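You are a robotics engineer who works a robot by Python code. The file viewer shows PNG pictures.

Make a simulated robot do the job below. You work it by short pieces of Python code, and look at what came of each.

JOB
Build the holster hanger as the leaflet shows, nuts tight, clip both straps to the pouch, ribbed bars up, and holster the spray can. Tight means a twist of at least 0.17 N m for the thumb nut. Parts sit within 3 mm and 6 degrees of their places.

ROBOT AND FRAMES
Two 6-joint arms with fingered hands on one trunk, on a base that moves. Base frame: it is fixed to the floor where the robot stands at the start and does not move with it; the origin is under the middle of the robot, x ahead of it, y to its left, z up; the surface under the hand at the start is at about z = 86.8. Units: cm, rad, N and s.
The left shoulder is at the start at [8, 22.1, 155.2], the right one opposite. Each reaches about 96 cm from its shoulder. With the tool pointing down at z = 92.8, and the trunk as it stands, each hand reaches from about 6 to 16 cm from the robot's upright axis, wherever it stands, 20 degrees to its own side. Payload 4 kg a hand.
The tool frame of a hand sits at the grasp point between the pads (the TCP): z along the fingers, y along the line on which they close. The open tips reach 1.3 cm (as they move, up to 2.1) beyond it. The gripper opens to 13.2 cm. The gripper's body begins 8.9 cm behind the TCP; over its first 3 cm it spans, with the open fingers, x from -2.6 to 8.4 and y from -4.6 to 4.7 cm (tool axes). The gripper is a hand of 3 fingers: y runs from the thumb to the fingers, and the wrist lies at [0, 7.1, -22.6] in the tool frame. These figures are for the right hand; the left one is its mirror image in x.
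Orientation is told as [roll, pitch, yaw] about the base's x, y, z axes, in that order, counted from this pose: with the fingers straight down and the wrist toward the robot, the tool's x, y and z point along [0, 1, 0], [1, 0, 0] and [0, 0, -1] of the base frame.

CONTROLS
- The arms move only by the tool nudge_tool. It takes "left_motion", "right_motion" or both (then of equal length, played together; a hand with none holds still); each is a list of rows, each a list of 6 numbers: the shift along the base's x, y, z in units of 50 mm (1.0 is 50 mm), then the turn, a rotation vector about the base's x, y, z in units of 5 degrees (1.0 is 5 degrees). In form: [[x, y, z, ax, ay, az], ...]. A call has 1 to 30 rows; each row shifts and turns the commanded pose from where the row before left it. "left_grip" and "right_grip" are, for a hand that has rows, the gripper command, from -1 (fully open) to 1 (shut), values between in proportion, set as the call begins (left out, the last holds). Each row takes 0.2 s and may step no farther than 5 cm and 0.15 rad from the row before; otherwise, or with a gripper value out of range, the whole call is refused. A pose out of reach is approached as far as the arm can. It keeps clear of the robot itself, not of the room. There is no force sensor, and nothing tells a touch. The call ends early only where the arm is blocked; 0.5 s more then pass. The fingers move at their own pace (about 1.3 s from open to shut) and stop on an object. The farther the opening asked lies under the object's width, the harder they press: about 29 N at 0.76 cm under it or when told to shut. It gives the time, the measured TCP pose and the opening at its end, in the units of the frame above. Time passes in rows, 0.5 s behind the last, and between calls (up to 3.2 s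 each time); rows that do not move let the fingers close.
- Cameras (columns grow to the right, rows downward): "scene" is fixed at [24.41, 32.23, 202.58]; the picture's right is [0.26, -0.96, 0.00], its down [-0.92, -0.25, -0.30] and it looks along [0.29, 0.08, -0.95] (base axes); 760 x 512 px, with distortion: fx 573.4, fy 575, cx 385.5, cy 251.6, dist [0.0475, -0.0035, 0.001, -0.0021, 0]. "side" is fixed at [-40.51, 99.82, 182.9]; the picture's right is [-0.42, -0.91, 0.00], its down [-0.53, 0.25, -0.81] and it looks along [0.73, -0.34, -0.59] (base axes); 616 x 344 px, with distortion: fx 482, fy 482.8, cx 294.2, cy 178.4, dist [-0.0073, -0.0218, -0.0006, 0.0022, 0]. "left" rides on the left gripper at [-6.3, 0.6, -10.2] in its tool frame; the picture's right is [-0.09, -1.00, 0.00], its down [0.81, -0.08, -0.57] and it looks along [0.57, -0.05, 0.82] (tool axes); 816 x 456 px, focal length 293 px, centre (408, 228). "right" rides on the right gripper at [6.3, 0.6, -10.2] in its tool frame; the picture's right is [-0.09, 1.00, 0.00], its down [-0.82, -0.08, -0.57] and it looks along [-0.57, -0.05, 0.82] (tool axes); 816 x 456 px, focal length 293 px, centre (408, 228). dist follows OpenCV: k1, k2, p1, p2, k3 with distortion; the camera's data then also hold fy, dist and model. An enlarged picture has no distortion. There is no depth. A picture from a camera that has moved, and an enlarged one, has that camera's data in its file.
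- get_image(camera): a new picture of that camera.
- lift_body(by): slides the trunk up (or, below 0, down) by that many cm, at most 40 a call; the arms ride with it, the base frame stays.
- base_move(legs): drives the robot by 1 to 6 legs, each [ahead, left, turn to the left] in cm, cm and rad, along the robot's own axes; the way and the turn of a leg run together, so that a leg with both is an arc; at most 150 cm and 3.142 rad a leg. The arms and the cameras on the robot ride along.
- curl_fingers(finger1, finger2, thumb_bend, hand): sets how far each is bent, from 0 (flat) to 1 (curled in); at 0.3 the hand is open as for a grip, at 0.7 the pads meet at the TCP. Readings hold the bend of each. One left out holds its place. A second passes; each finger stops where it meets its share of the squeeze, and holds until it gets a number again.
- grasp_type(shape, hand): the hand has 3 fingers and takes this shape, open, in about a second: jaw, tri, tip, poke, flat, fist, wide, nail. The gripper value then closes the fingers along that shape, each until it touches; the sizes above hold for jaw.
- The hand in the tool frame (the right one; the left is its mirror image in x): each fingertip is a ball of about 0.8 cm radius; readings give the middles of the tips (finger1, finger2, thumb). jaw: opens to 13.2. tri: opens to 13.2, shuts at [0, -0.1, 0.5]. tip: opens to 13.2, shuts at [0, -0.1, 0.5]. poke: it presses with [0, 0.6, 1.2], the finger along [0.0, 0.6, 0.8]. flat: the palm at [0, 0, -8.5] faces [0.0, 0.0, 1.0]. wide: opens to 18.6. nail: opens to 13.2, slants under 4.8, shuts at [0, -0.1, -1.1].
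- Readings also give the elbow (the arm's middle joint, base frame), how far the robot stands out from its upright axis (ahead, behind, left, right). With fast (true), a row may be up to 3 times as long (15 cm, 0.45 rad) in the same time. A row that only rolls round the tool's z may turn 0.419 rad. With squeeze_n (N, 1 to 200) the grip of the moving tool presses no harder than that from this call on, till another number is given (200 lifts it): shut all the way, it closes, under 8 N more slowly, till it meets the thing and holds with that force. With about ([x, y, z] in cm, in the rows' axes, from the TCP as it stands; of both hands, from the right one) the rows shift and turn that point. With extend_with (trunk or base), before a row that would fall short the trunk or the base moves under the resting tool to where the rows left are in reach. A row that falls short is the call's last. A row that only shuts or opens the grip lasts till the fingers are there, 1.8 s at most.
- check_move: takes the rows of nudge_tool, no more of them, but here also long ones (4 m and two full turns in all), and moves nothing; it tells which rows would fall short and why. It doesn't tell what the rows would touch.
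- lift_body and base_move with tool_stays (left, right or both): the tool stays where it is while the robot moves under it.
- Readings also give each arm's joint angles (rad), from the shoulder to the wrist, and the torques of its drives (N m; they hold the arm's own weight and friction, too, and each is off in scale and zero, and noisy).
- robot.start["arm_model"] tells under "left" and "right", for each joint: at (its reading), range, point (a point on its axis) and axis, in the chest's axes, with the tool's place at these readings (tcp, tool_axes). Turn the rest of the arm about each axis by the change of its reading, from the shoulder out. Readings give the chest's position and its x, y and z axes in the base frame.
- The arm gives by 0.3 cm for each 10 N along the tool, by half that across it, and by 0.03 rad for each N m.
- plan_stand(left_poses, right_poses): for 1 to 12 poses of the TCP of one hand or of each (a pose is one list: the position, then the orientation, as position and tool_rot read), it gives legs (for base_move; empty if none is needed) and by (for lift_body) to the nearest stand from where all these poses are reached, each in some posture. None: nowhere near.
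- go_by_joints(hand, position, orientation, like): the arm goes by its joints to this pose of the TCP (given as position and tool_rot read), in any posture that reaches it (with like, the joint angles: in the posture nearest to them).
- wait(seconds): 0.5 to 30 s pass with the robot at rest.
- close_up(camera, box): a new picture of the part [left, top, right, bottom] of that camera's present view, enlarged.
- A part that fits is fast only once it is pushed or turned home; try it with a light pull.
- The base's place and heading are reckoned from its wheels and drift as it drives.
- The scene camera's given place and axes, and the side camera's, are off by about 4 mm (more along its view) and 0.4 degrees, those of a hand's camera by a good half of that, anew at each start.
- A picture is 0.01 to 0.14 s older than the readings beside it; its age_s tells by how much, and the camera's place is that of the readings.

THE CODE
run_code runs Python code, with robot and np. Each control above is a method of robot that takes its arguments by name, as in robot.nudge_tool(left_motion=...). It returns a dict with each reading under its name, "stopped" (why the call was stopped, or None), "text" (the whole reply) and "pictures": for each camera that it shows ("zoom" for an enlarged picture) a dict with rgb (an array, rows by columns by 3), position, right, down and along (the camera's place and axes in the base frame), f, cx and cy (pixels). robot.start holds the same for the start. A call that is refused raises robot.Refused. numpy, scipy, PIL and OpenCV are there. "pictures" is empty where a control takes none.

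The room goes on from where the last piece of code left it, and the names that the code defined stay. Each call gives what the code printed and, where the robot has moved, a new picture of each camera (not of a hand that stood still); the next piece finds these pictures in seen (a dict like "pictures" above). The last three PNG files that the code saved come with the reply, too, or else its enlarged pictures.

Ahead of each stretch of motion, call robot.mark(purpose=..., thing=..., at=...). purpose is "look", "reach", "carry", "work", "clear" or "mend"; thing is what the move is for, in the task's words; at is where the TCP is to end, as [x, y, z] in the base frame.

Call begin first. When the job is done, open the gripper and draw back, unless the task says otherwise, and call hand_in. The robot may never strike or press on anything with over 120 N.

Request:
begin()

```text
The code runs in /workdir/runs/start0.
time_s: 0.0
left_position: [72.8, 22.2, 102.17]
left_tool_rot: [0.001, -0.5, 0.0]
left_opening: 13.19
left_shape: jaw
left_bend: [0.3, 0.3, 0.3]
left_fingertips: [[-1.16, 7.38, 0.46], [1.2, 7.4, 0.51], [0.04, -7.47, 0.51]]
left_joint angles: [0.0, 0.641, 0.0, 0.988, 0.0, -1.824, 0.0]
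left_joint torques: [-0.64, 21.27, -0.22, 7.86, 0.04, 0.01, -0.09]
left_elbow: [33.51, 22.18, 127.41]
right_position: [56.44, 5.94, 98.59]
right_tool_rot: [-0.002, 0.002, -0.001]
right_opening: 13.18
right_shape: jaw
right_bend: [0.3, 0.3, 0.3]
right_fingertips: [[1.2, 7.41, 0.55], [-1.22, 7.37, 0.53], [0.01, -7.45, 0.42]]
right_joint angles: [-0.469, 0.766, 0.0, 0.637, 0.328, -2.021, 0.518]
right_joint torques: [0.15, 29.6, -0.07, 7.71, 0.15, -0.26, -0.16]
right_elbow: [33.51, -9.1, 130.68]
trunk travel left (down, up): [-80.5, 3.5]
robot x, y, heading: [0.05, -0.24, -0.002]
stands out: [80.7, 29.0, 29.4, 31.6]
chest position: [0.49, 0.15, 155.12]
chest axes: [[1.0, 0.0, -0.0035], [0.0, 1.0, -0.0008], [0.0035, 0.0008, 1.0]]
at 0 s; pictures: scene, right, left, side
```

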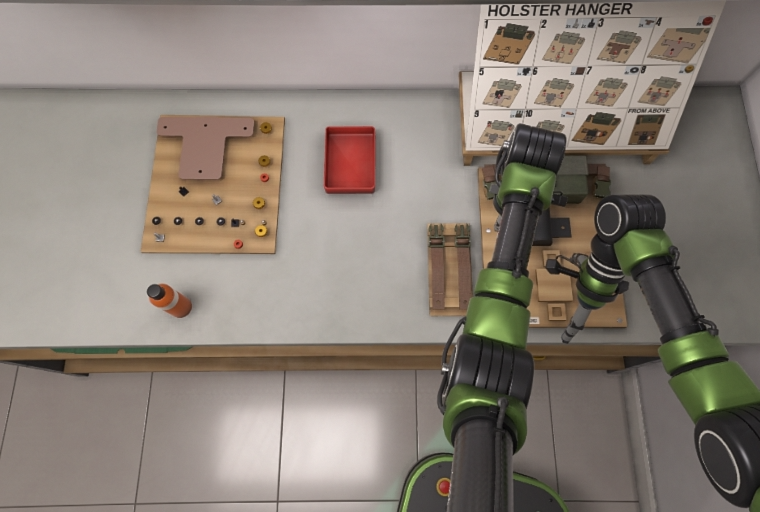

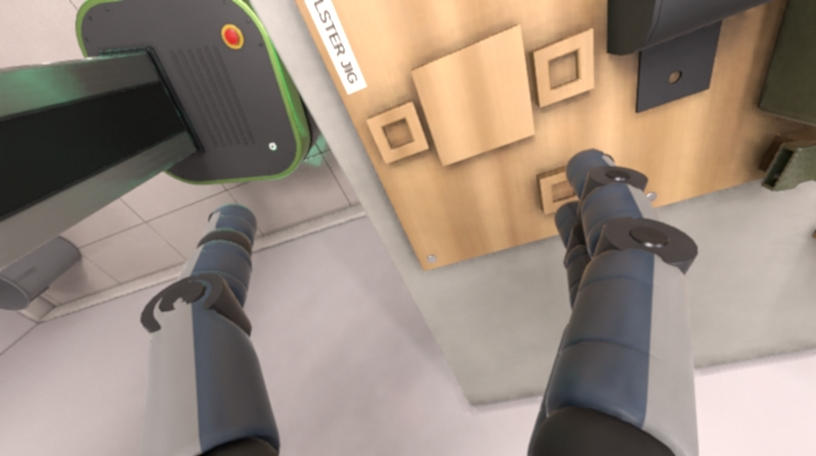

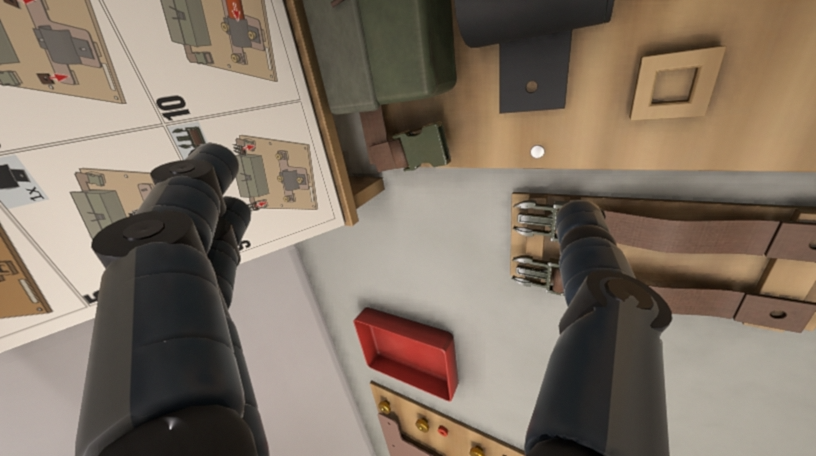

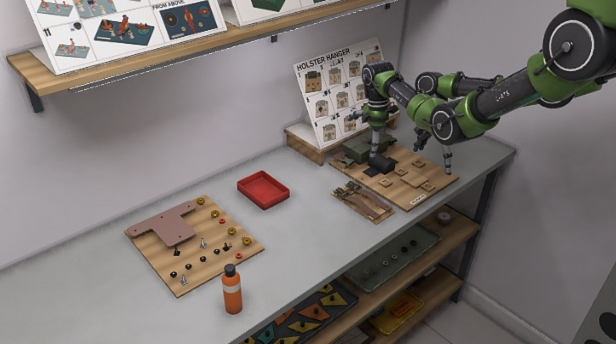

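```python
from PIL import Image
import cv2, os, json
print(os.getcwd())
print(robot.start.keys())
def save(p,name):
    Image.fromarray(p['rgb']).save(name)
z=robot.close_up(camera='scene',box=[470,0,730,160])
print(z.keys(), z['pictures']['zoom'].keys(), z['pictures']['zoom']['rgb'].shape)
save(z['pictures']['zoom'],'a.png')
z=robot.close_up(camera='scene',box=[130,100,300,265]);save(z['pictures']['zoom'],'b.png')
z=robot.close_up(camera='side',box=[280,30,410,160]);save(z['pictures']['zoom'],'c.png')
print(robot.start['arm_model'])
```

```text
/workdir/runs/start0
dict_keys(['stopped', 'text', 'time_s', 'left_position', 'left_tool_rot', 'left_opening', 'left_shape', 'left_bend', 'left_fingertips', 'left_joint angles', 'left_joint torques', 'left_elbow', 'right_position', 'right_tool_rot', 'right_opening', 'right_shape', 'right_bend', 'right_fingertips', 'right_joint angles', 'right_joint torques', 'right_elbow', 'trunk travel left (down, up)', 'robot x, y, heading', 'stands out', 'chest position', 'chest axes', 'pictures', 'arm_model'])
dict_keys(['stopped', 'text', '2.97 times; it has an f, cx and cy of its own', 'pictures']) dict_keys(['position', 'right', 'down', 'along', 'f', 'cx', 'cy', 'age_s', 'rgb']) (511, 760, 3)
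{'left': {'at': [0.0, 0.64019, 0.0, 0.98803, 0.0, -1.82404, -0.00017], 'range': [[-1.8675, 1.8675], [-1.15192, 2.16421], [0.0, 0.0], [0.03491, 2.56563], [-2.86234, 2.86234], [-2.00713, 2.00713], [-3.00197, 3.00197]], 'point': [[7.41, 21.95, 10.42], [7.45, 21.96, 0.06], [14.2, 21.96, -8.94], [32.99, 21.98, -27.66], [44.15, 21.98, -30.78], [67.36, 21.98, -29.36], [66.02, 21.99, -36.23]], 'axis': [[-0.0035, -0.0008, 1.0], [0.0, -1.0, -0.0008], [0.0, 0.0, 0.0], [0.0, -1.0, -0.0008], [-0.9981, 0.0, -0.061], [0.0, -1.0, -0.0009], [0.1911, -0.0009, 0.9816]], 'slides': [False, False, False, False, False, False, False], 'tcp': [72.11, 22.0, -52.52], 'tool_axes': [[0.0001, 1.0, 0.0009], [0.8747, -0.0005, 0.4846], [0.4846, 0.0007, -0.8747]]}, 'right': {'at': [-0.46967, 0.76585, 0.0, 0.63722, 0.32795, -2.02161, 0.51854], 'range': [[-1.8675, 1.8675], [-1.15192, 2.16421], [0.0, 0.0], [0.03491, 2.56563], [-2.86234, 2.86234], [-2.00713, 2.00713], [-3.00197, 3.00197]], 'point': [[7.41, -22.22, 10.38], [7.45, -22.21, 0.02], [14.43, -18.67, -8.06], [33.16, -9.19, -24.27], [42.23, -4.59, -29.8], [62.7, 5.79, -33.6], [58.23, 5.8, -38.99]], 'axis': [[0.0035, 0.0008, -1.0], [0.4525, -0.8918, 0.0009], [0.0, 0.0, 0.0], [0.4525, -0.8918, 0.0009], [0.8798, 0.4463, -0.1633], [0.3816, -0.8683, -0.317], [-0.6383, 0.0005, -0.7698]], 'slides': [False, False, False, False, False, False, False], 'tcp': [55.76, 5.81, -56.2], 'tool_axes': [[-0.0001, 1.0, 0.0007], [1.0, 0.0001, 0.0058], [0.0058, 0.0007, -1.0]]}}
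at 0 s; pictures: a.png, b.png, c.png
```

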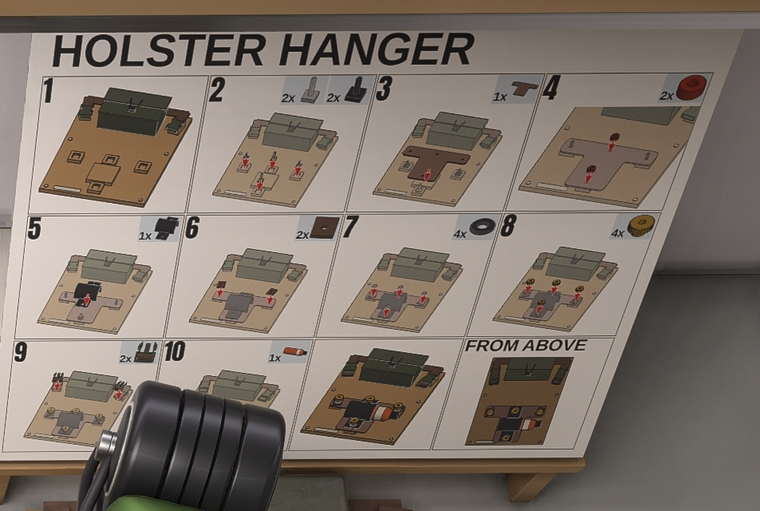

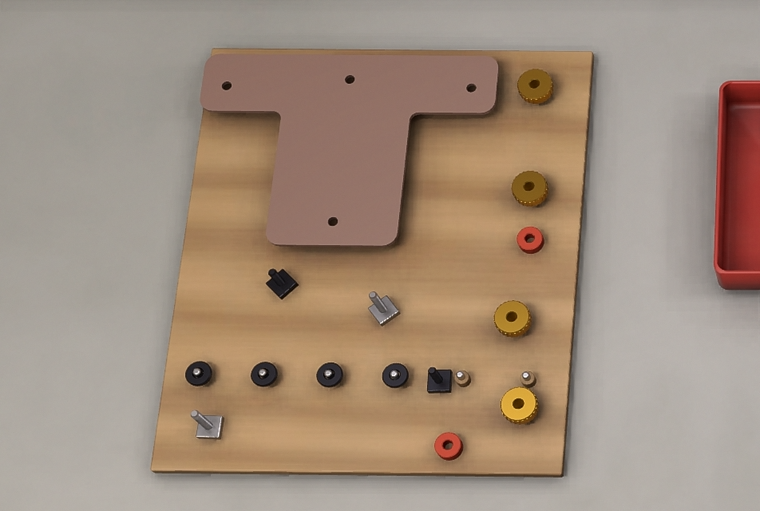

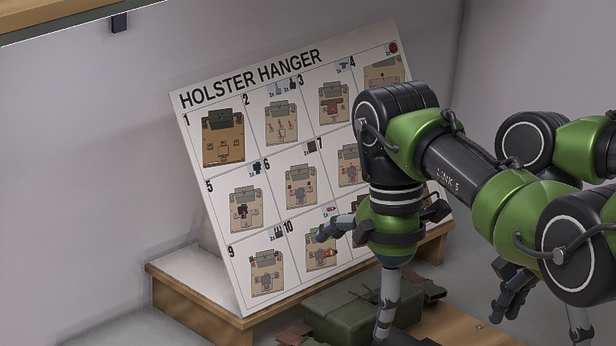

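```python
def zoom(cam,box,name=None):
    z=robot.close_up(camera=cam,box=[int(b) for b in box])['pictures']['zoom']
    if name: Image.fromarray(z['rgb']).save(name)
    return z
def big(ps,name,s=1.5,cols=2):
    ims=[cv2.resize(p['rgb'],None,fx=s,fy=s,interpolation=cv2.INTER_CUBIC) for p in ps]
    h=max(i.shape[0] for i in ims);w=max(i.shape[1] for i in ims)
    rows=(len(ims)+cols-1)//cols
    out=np.zeros((h*rows,w*cols,3),np.uint8)
    for k,i in enumerate(ims):
        out[(k//cols)*h:(k//cols)*h+i.shape[0],(k%cols)*w:(k%cols)*w+i.shape[1]]=i
    Image.fromarray(out).save(name)
big([zoom('scene',[535,15,600,70]),zoom('scene',[590,15,655,70]),zoom('scene',[645,10,720,70]),zoom('scene',[475,62,540,112])],'a.png',1.2)
big([zoom('scene',[525,62,590,112]),zoom('scene',[578,62,643,112]),zoom('scene',[632,60,700,112]),zoom('scene',[470,103,535,153])],'b.png',1.2)
big([zoom('scene',[568,103,633,153]),zoom('scene',[620,103,685,153]),zoom('scene',[475,15,545,70]),zoom('scene',[520,103,585,153])],'c.png',1.2)
```

```text
at 0 s; pictures: a.png, b.png, c.png
```

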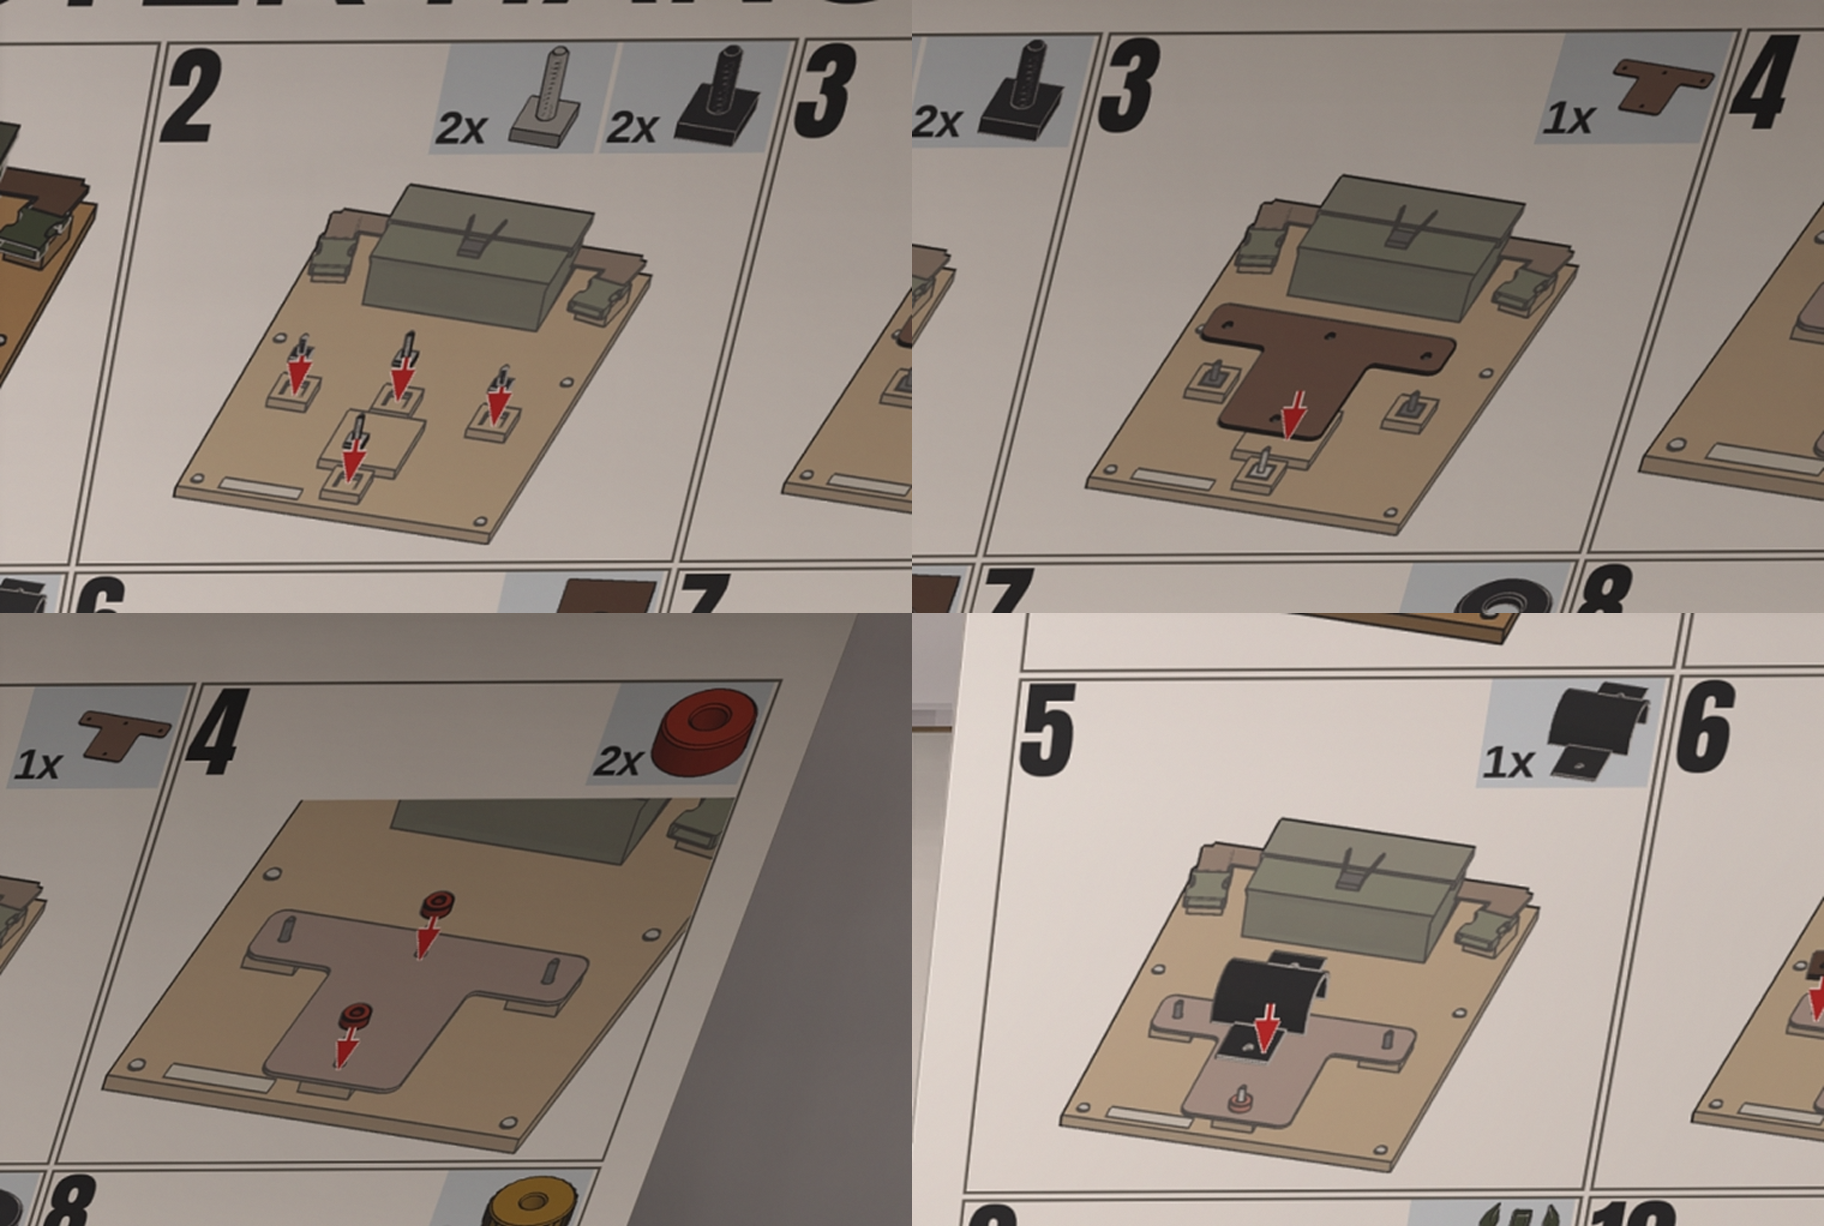

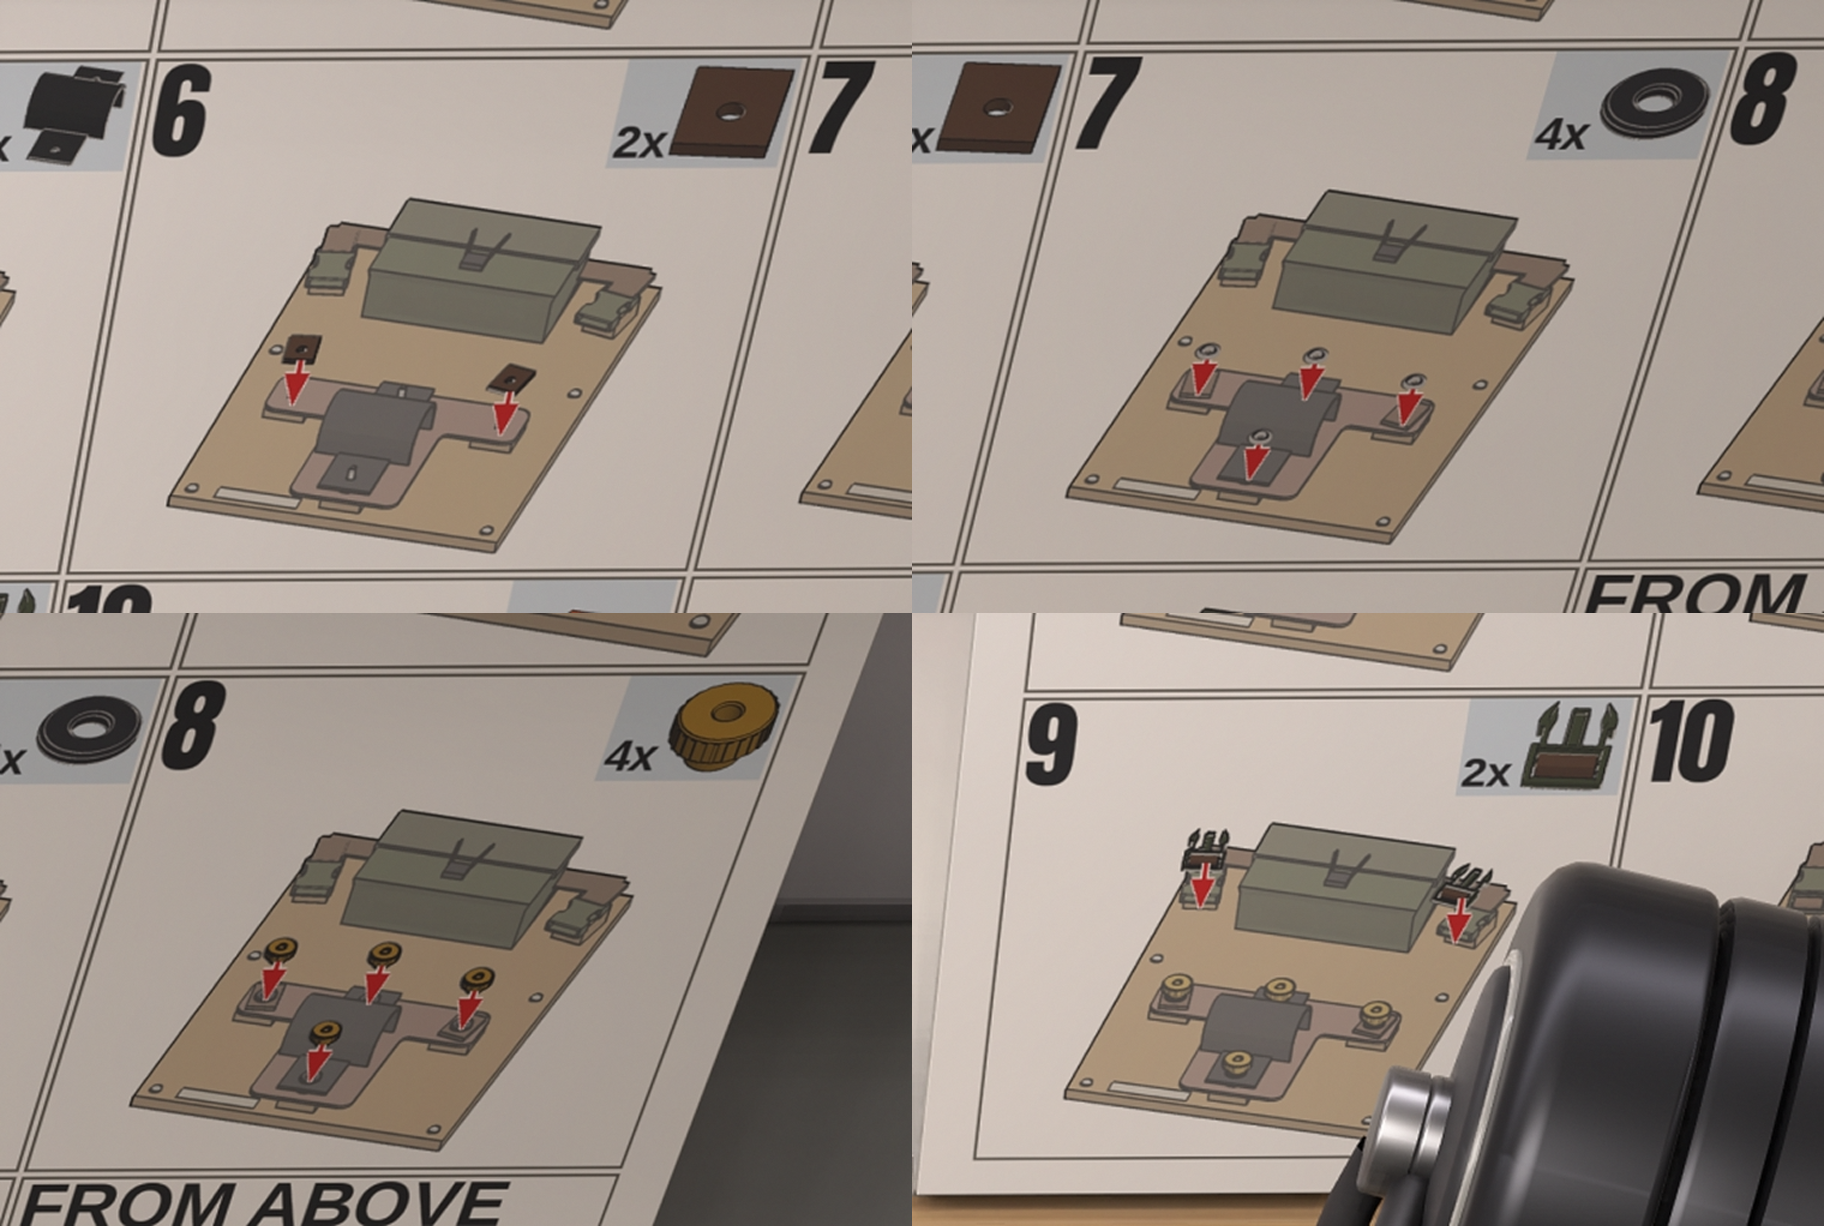

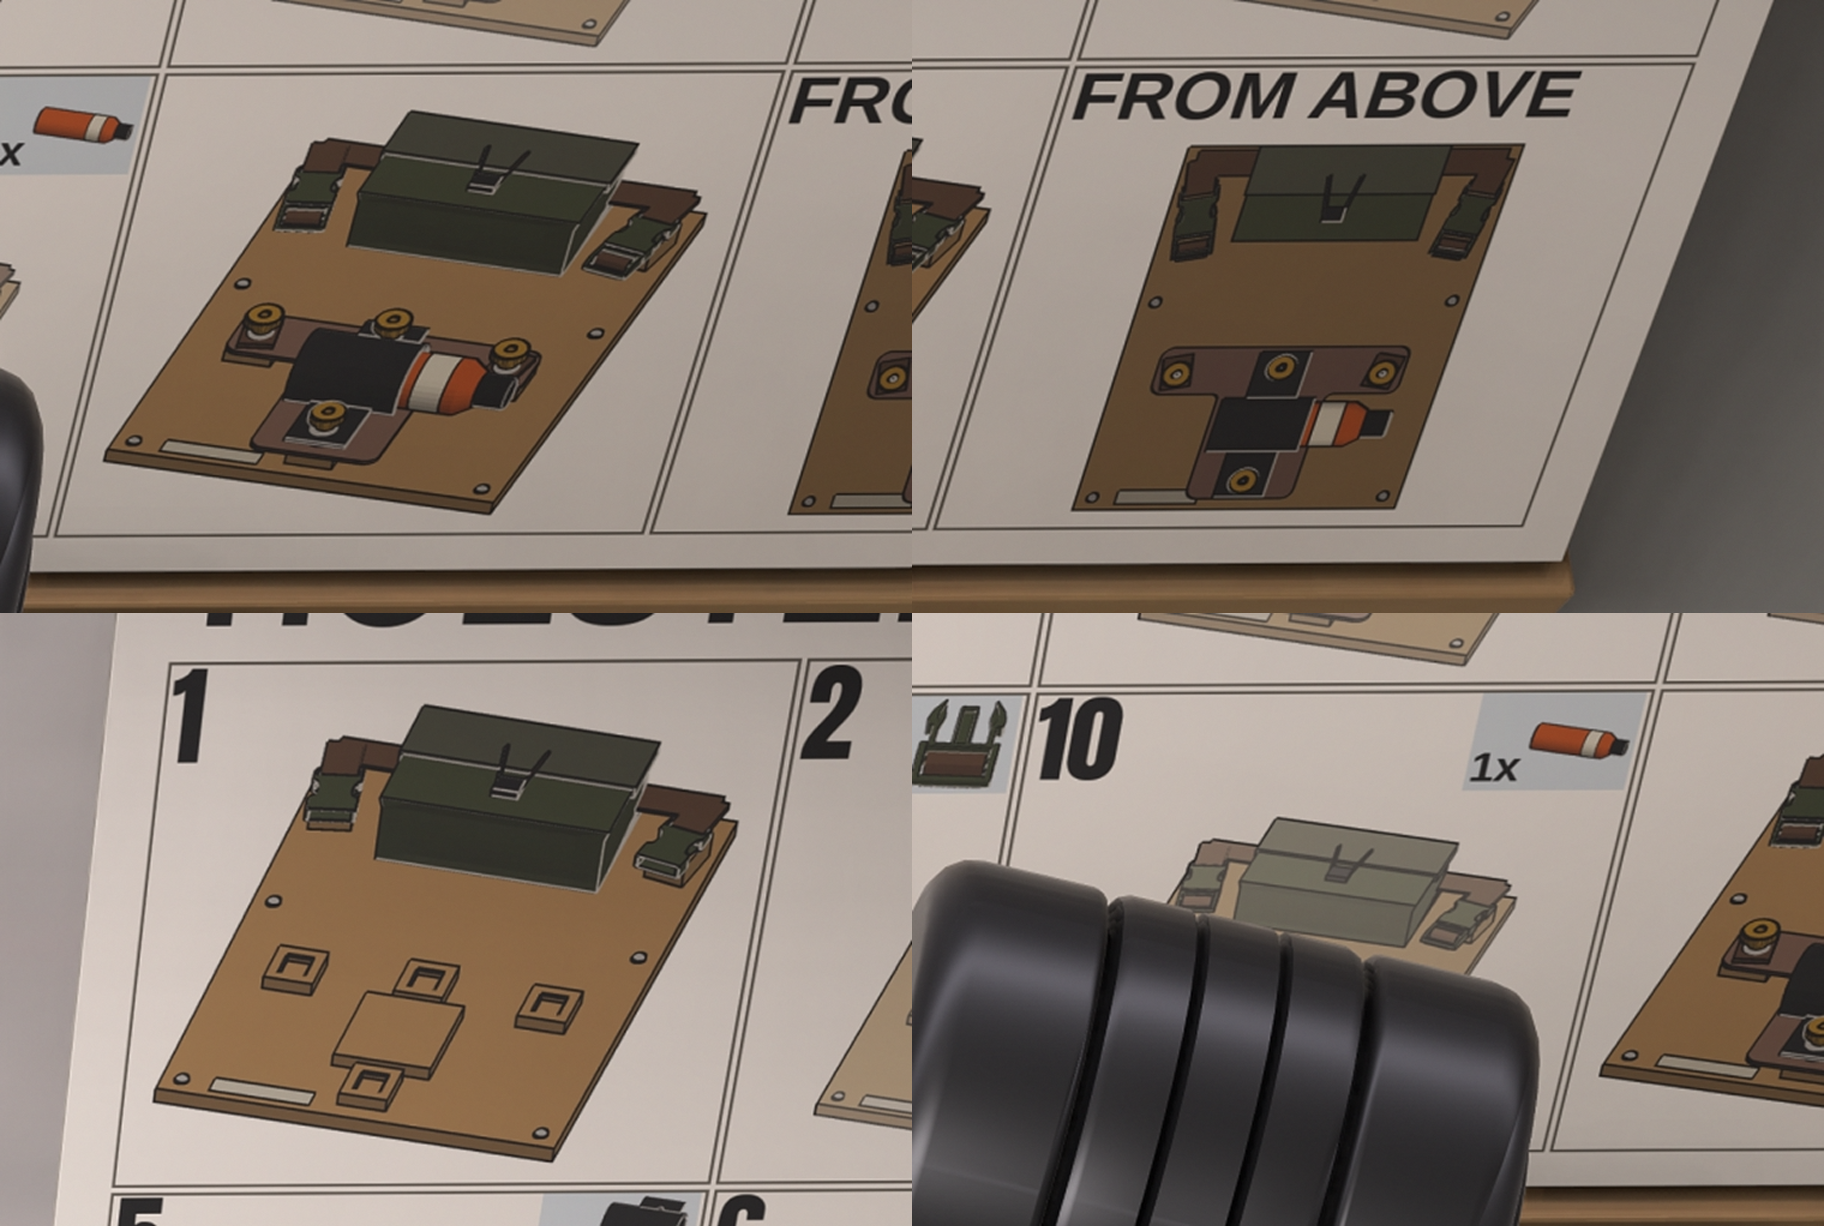

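```python
big([zoom('scene',[410,210,500,325]),zoom('scene',[500,150,640,335]),zoom('side',[320,120,470,230]),zoom('side',[115,185,275,320])],'a.png',1.2)
big([zoom('scene',[145,175,235,250]),zoom('scene',[205,175,290,255]),zoom('side',[160,225,230,290]),zoom('side',[200,210,270,270])],'b.png',1.2)
big([zoom('left',[490,170,660,310]),zoom('left',[660,170,816,340]),zoom('left',[340,60,480,200]),zoom('left',[440,0,740,170])],'c.png',1.2)
```

```text
at 0 s; pictures: a.png, b.png, c.png
```

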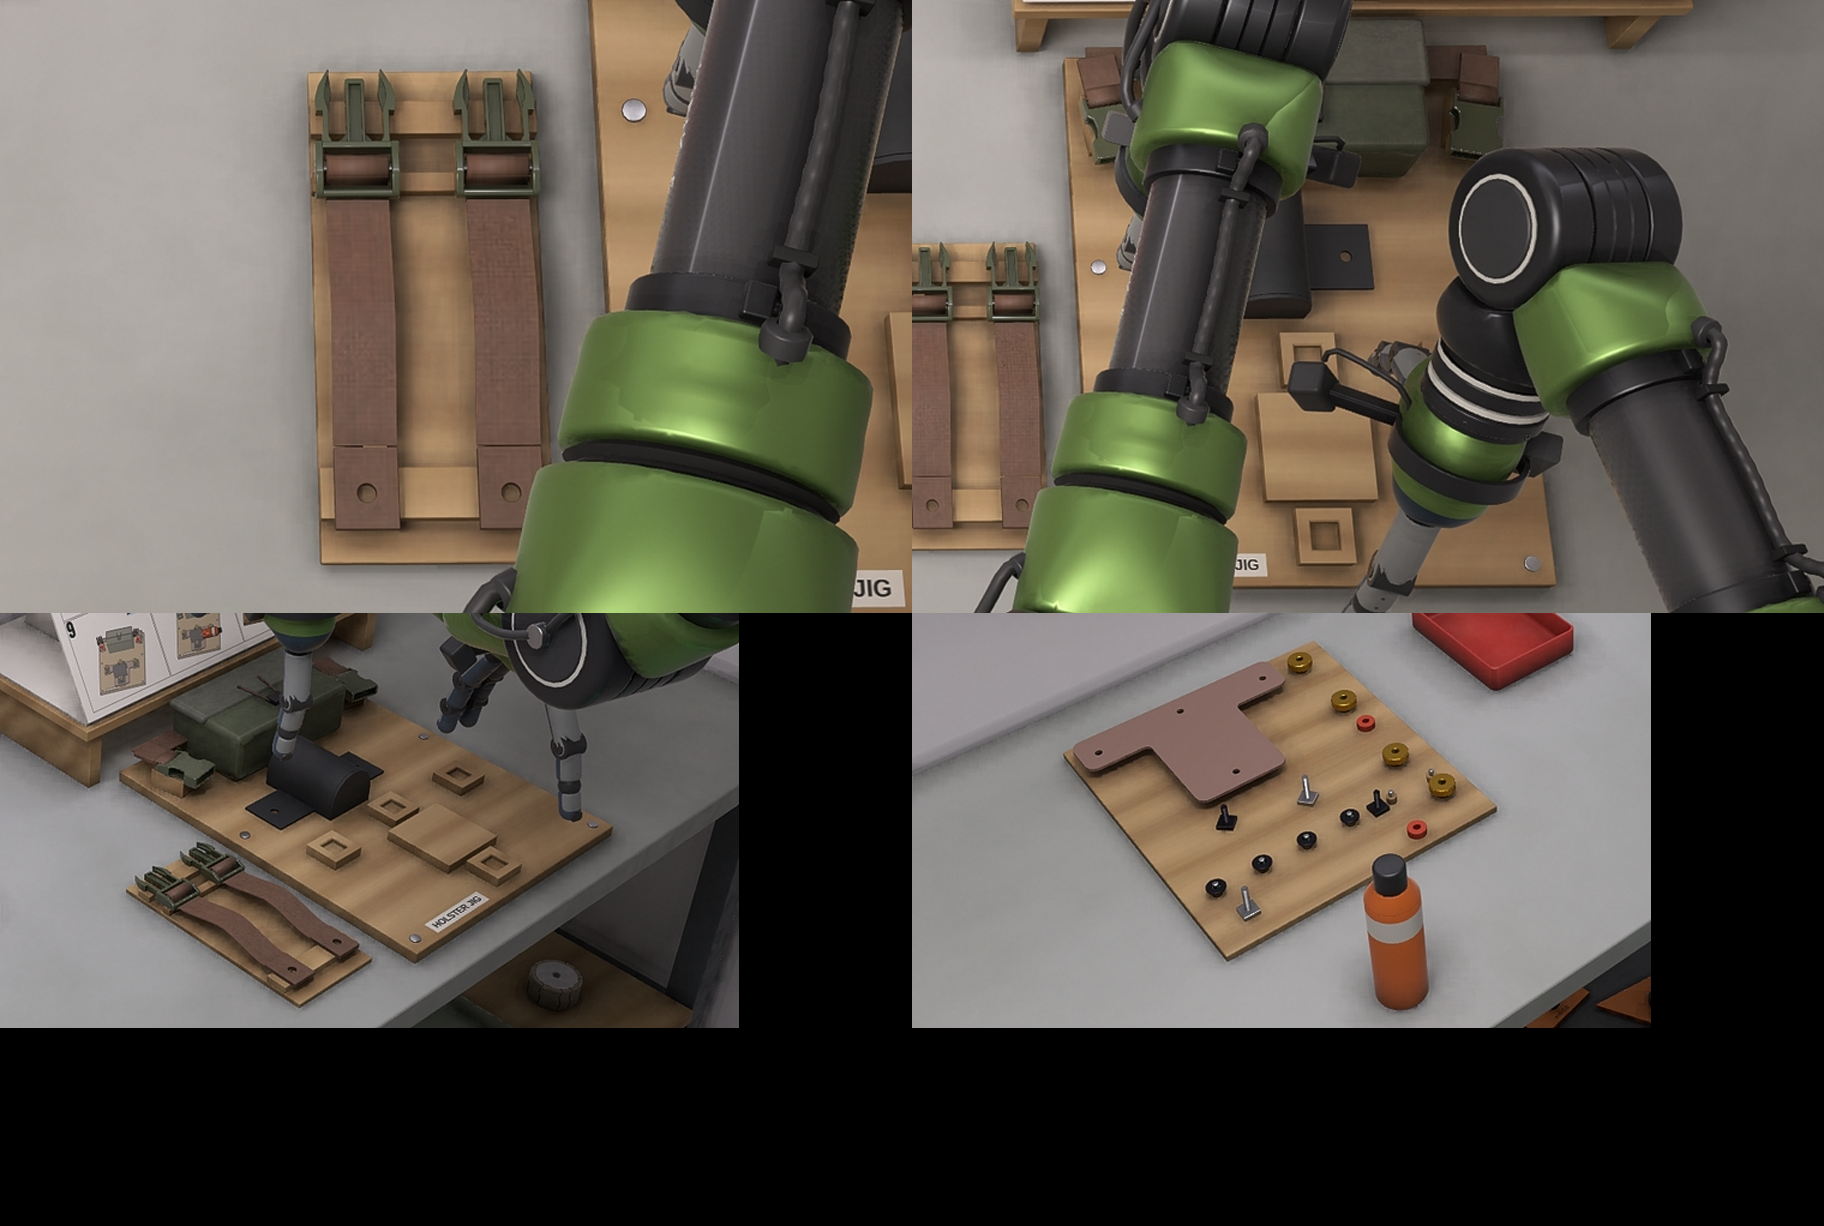

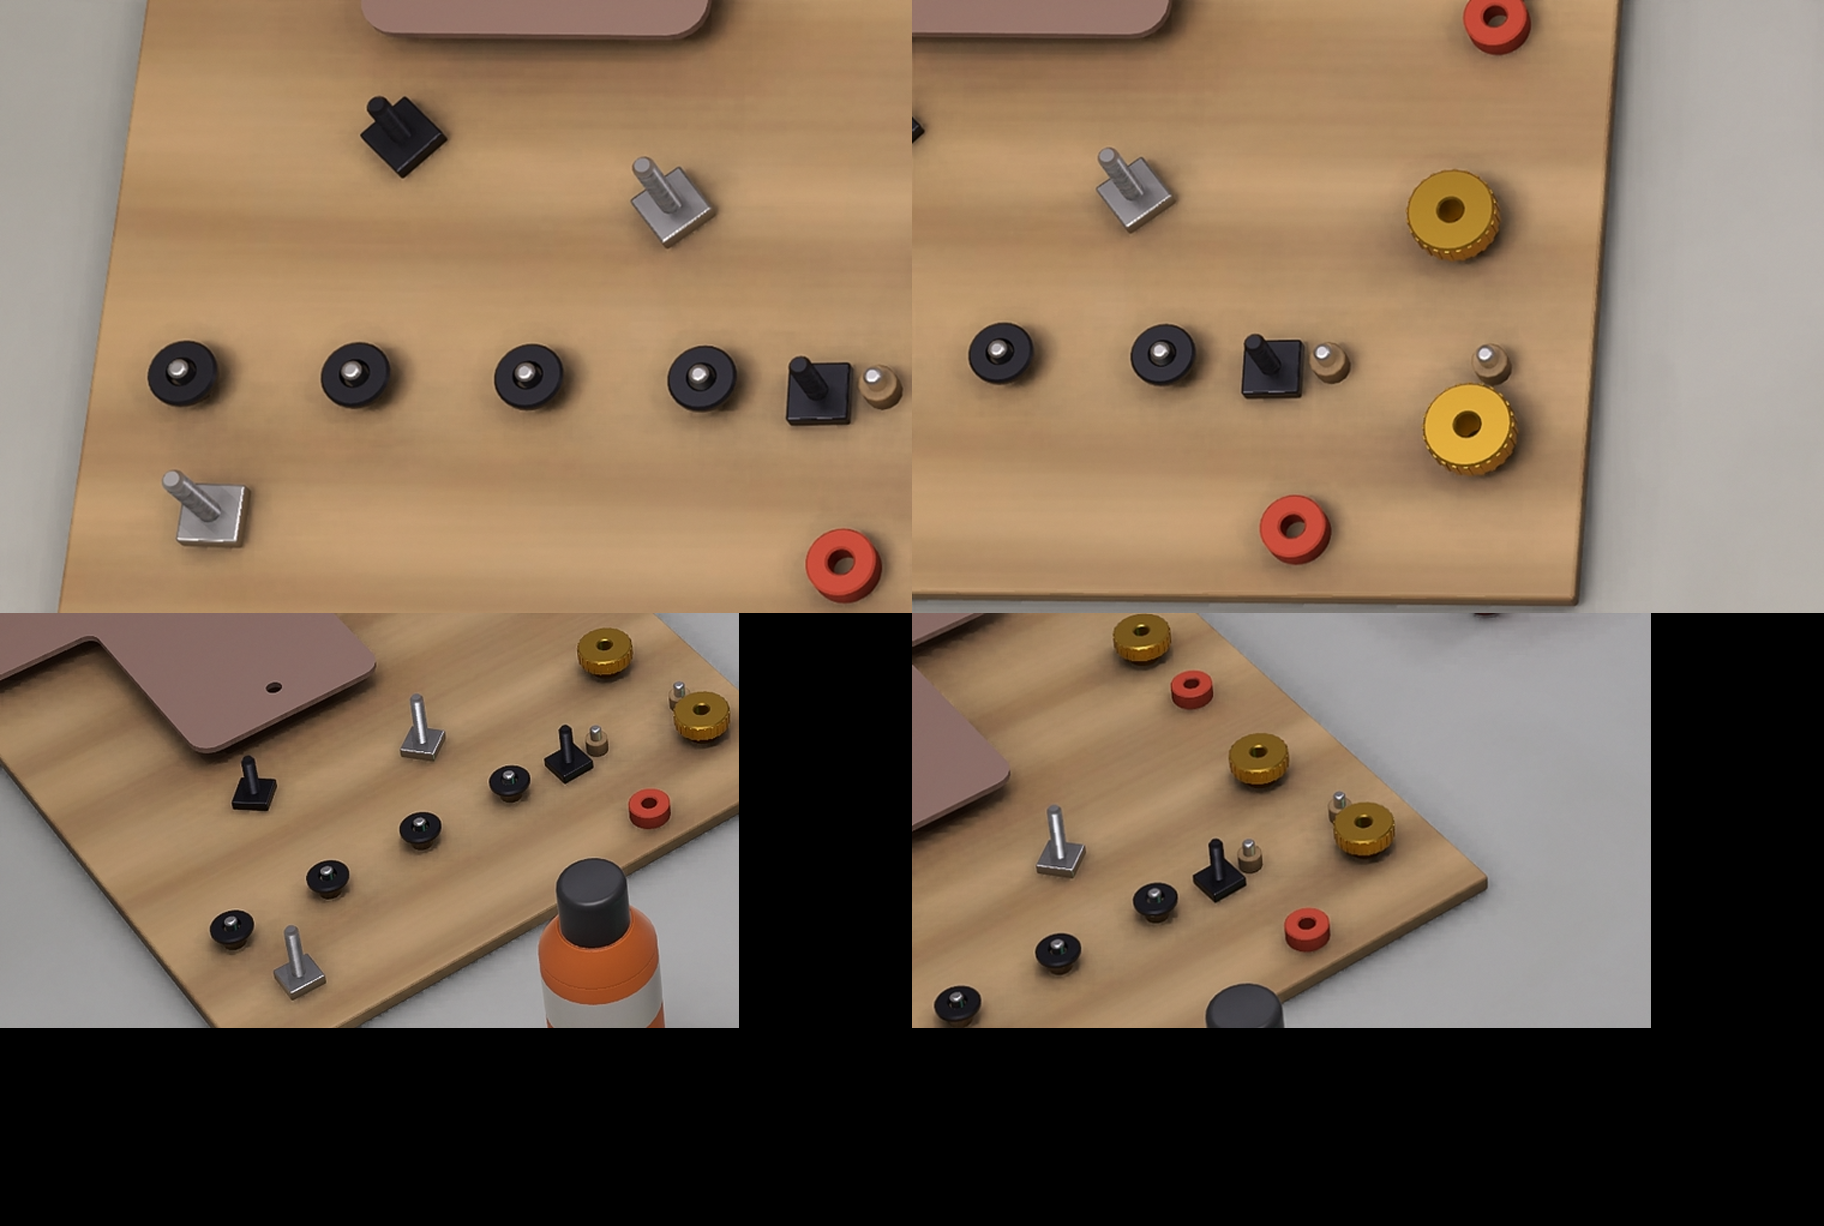

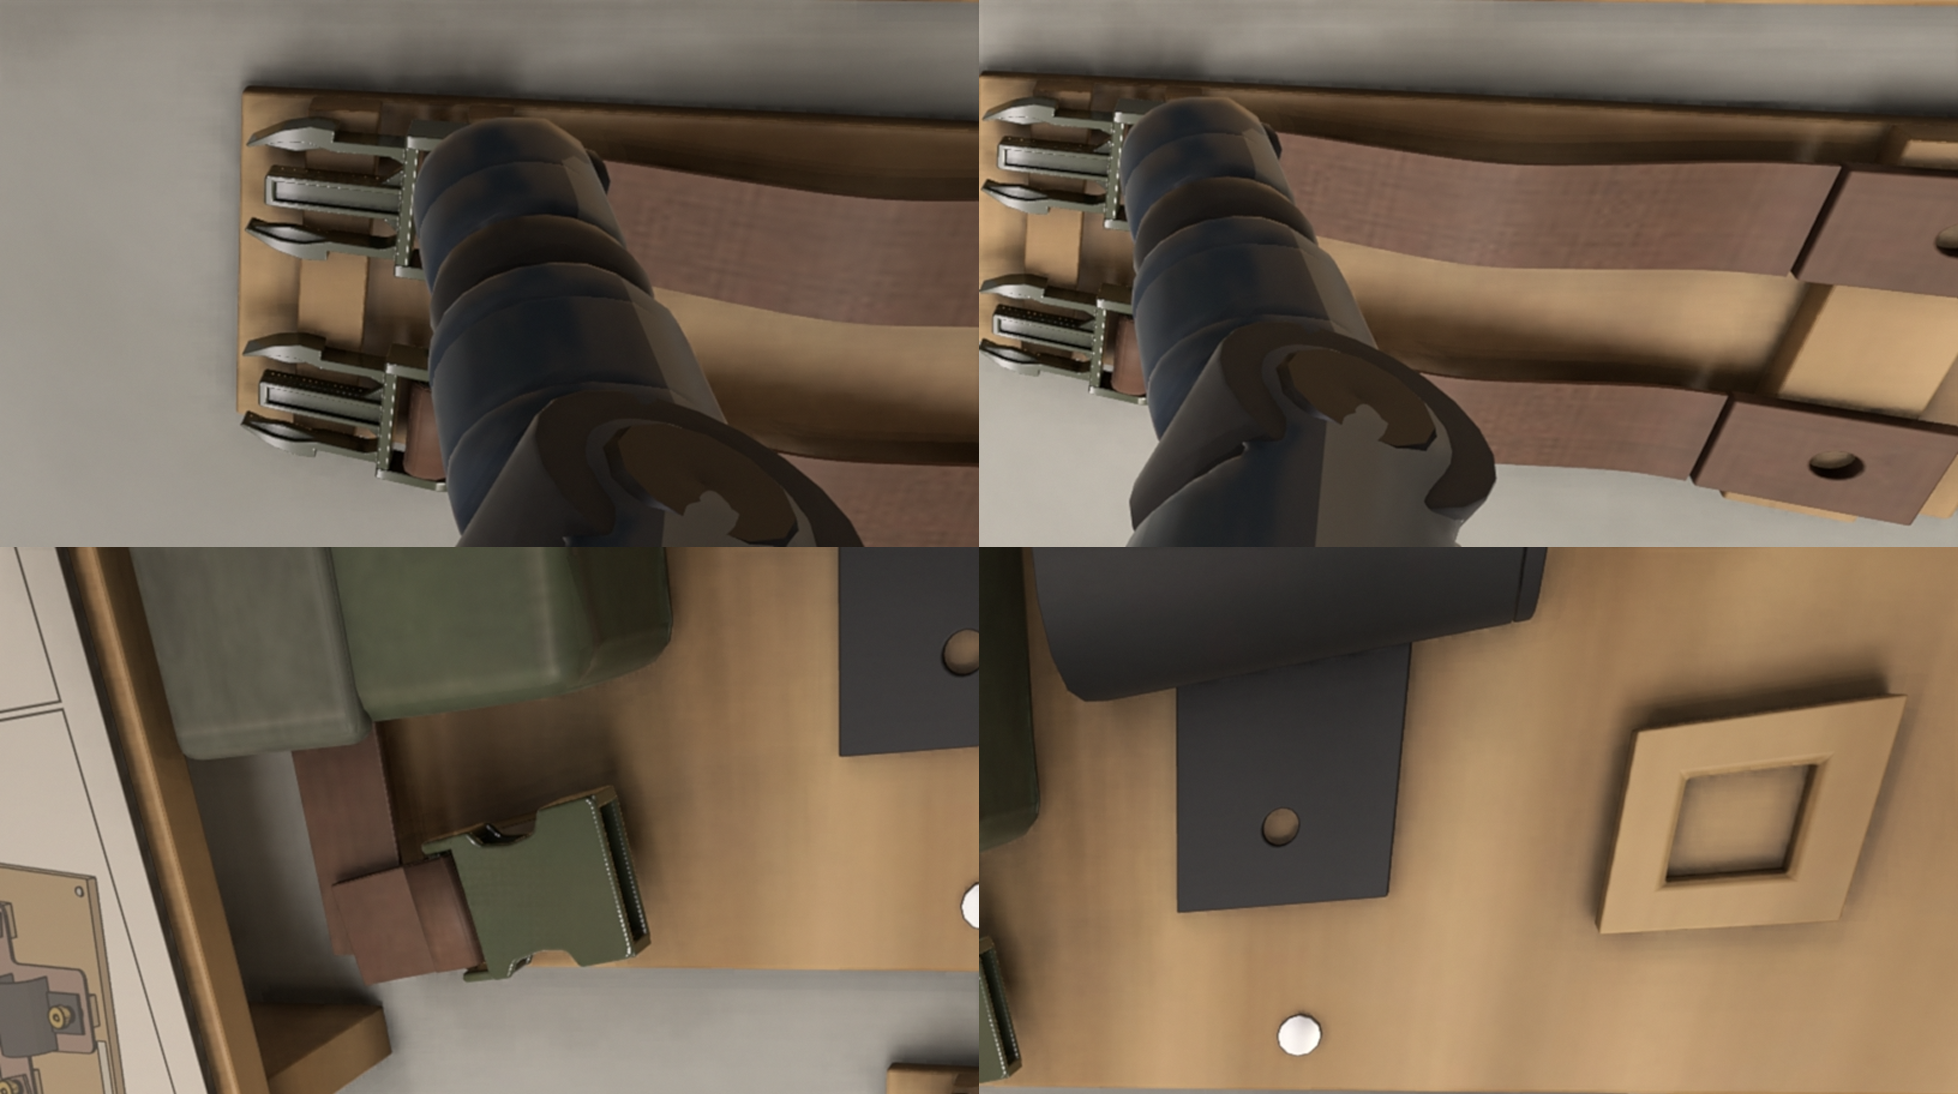

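```python
from scipy.spatial.transform import Rotation as Rot
from scipy.optimize import least_squares
np.set_printoptions(precision=3,suppress=True,linewidth=160)
S0=robot.start
for c,p in S0['pictures'].items():
    print(c,{k:v for k,v in p.items() if k!='rgb'})
def camR(p): return np.array([p['right'],p['down'],p['along']],float).T
def ray(p,uv):
    u,v=uv
    fy=p.get('fy',p['f'])
    if 'dist' in p and p['dist'] is not None:
        K=np.array([[p['f'],0,p['cx']],[0,fy,p['cy']],[0,0,1.]])
        x,y=cv2.undistortPoints(np.array([[[u,v]]],float),K,np.array(p['dist'],float))[0,0]
    else:
        x,y=(u-p['cx'])/p['f'],(v-p['cy'])/fy
    d=camR(p)@np.array([x,y,1.]);return np.array(p['position'],float),d/np.linalg.norm(d)
def onz(p,uv,z):
    o,d=ray(p,uv);return o+d*(z-o[2])/d[2]
def proj(p,X):
    X=np.atleast_2d(np.array(X,float))
    c=(X-np.array(p['position']))@np.linalg.inv(camR(p)).T
    fy=p.get('fy',p['f'])
    if 'dist' in p and p['dist'] is not None:
        K=np.array([[p['f'],0,p['cx']],[0,fy,p['cy']],[0,0,1.]])
        r=cv2.projectPoints(c,np.zeros(3),np.zeros(3),K,np.array(p['dist'],float))[0][:,0]
    else: r=np.c_[p['cx']+p['f']*c[:,0]/c[:,2],p['cy']+fy*c[:,1]/c[:,2]]
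    return r if len(r)>1 else r[0]
def tri(obs):
    A=np.zeros((3,3));b=np.zeros(3);rs=[]
    for p,uv in obs:
        o,d=ray(p,uv);M=np.eye(3)-np.outer(d,d);A+=M;b+=M@o;rs.append((o,M))
    X=np.linalg.solve(A,b);return X,[round(float(np.linalg.norm(M@(X-o))),3) for o,M in rs]
sc=S0['pictures']['scene'];sd=S0['pictures']['side']
for n,uv in dict(pb_fl=(141,252),pb_fr=(275,253),pb_br=(285,117),pb_bl=(159,115),can=(180,308),tedgeL=(0,346),tedgeR=(700,343),tbackL=(0,89),tbackR=(740,86),jig_fr=(627,327),jig_bl=(478,166),pock_f=(557,312),pock_m=(552,256),strapL=(437,306),strapR=(464,306),tray=(350,160)).items():
    print(n,onz(sc,uv,86.8))
```

```text
scene {'position': array([ 24.41,  32.23, 202.58]), 'right': array([ 0.265, -0.964,  0.   ]), 'down': array([-0.92 , -0.253, -0.299]), 'along': array([ 0.288,  0.079, -0.954]), 'f': 573.4, 'cx': 385.5, 'cy': 251.6, 'fy': 575.0, 'dist': array([ 0.048, -0.004,  0.001, -0.002,  0.   ]), 'model': 'radial', 'age_s': 0.094}
right {'position': array([ 57.08,  12.33, 108.69]), 'right': array([ 0.996, -0.094, -0.001]), 'down': array([-0.076, -0.814,  0.577]), 'along': array([-0.055, -0.574, -0.817]), 'f': 292.6, 'cx': 408.0, 'cy': 228.0, 'age_s': 0.039}
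left {'position': array([ 68.46,  15.76, 111.31]), 'right': array([-0.874, -0.093, -0.477]), 'down': array([-0.342,  0.816,  0.467]), 'along': array([ 0.345,  0.571, -0.745]), 'f': 292.6, 'cx': 408.0, 'cy': 228.0, 'age_s': 0.019}
side {'position': array([-40.51,  99.82, 182.9 ]), 'right': array([-0.422, -0.907,  0.   ]), 'down': array([-0.533,  0.248, -0.809]), 'along': array([ 0.733, -0.341, -0.588]), 'f': 482.0, 'cx': 294.2, 'cy': 178.4, 'fy': 482.8, 'dist': array([-0.007, -0.022, -0.001,  0.002,  0.   ]), 'model': 'radial', 'age_s': 0.088}
pb_fl [45.814 91.169 86.8  ]
pb_fr [52.959 64.226 86.8  ]
pb_br [84.227 72.317 86.8  ]
pb_bl [77.027 99.698 86.8  ]
can [36.784 79.007 86.8  ]
tedgeL [ 20.7   109.774  86.8  ]
tedgeR [ 57.7   -23.662  86.8  ]
tbackL [ 73.5   135.896  86.8  ]
tbackR [119.011 -25.842  86.8  ]
jig_fr [57.01 -9.41 86.8 ]
jig_bl [83.975 27.302 86.8  ]
pock_f [56.271  4.645 86.8  ]
pock_m [67.773  7.761 86.8  ]
strapL [50.957 28.545 86.8  ]
strapR [52.428 23.2   86.8  ]
tray [77.867 55.083 86.8  ]
at 0 s; pictures: none, as the robot has not moved
```

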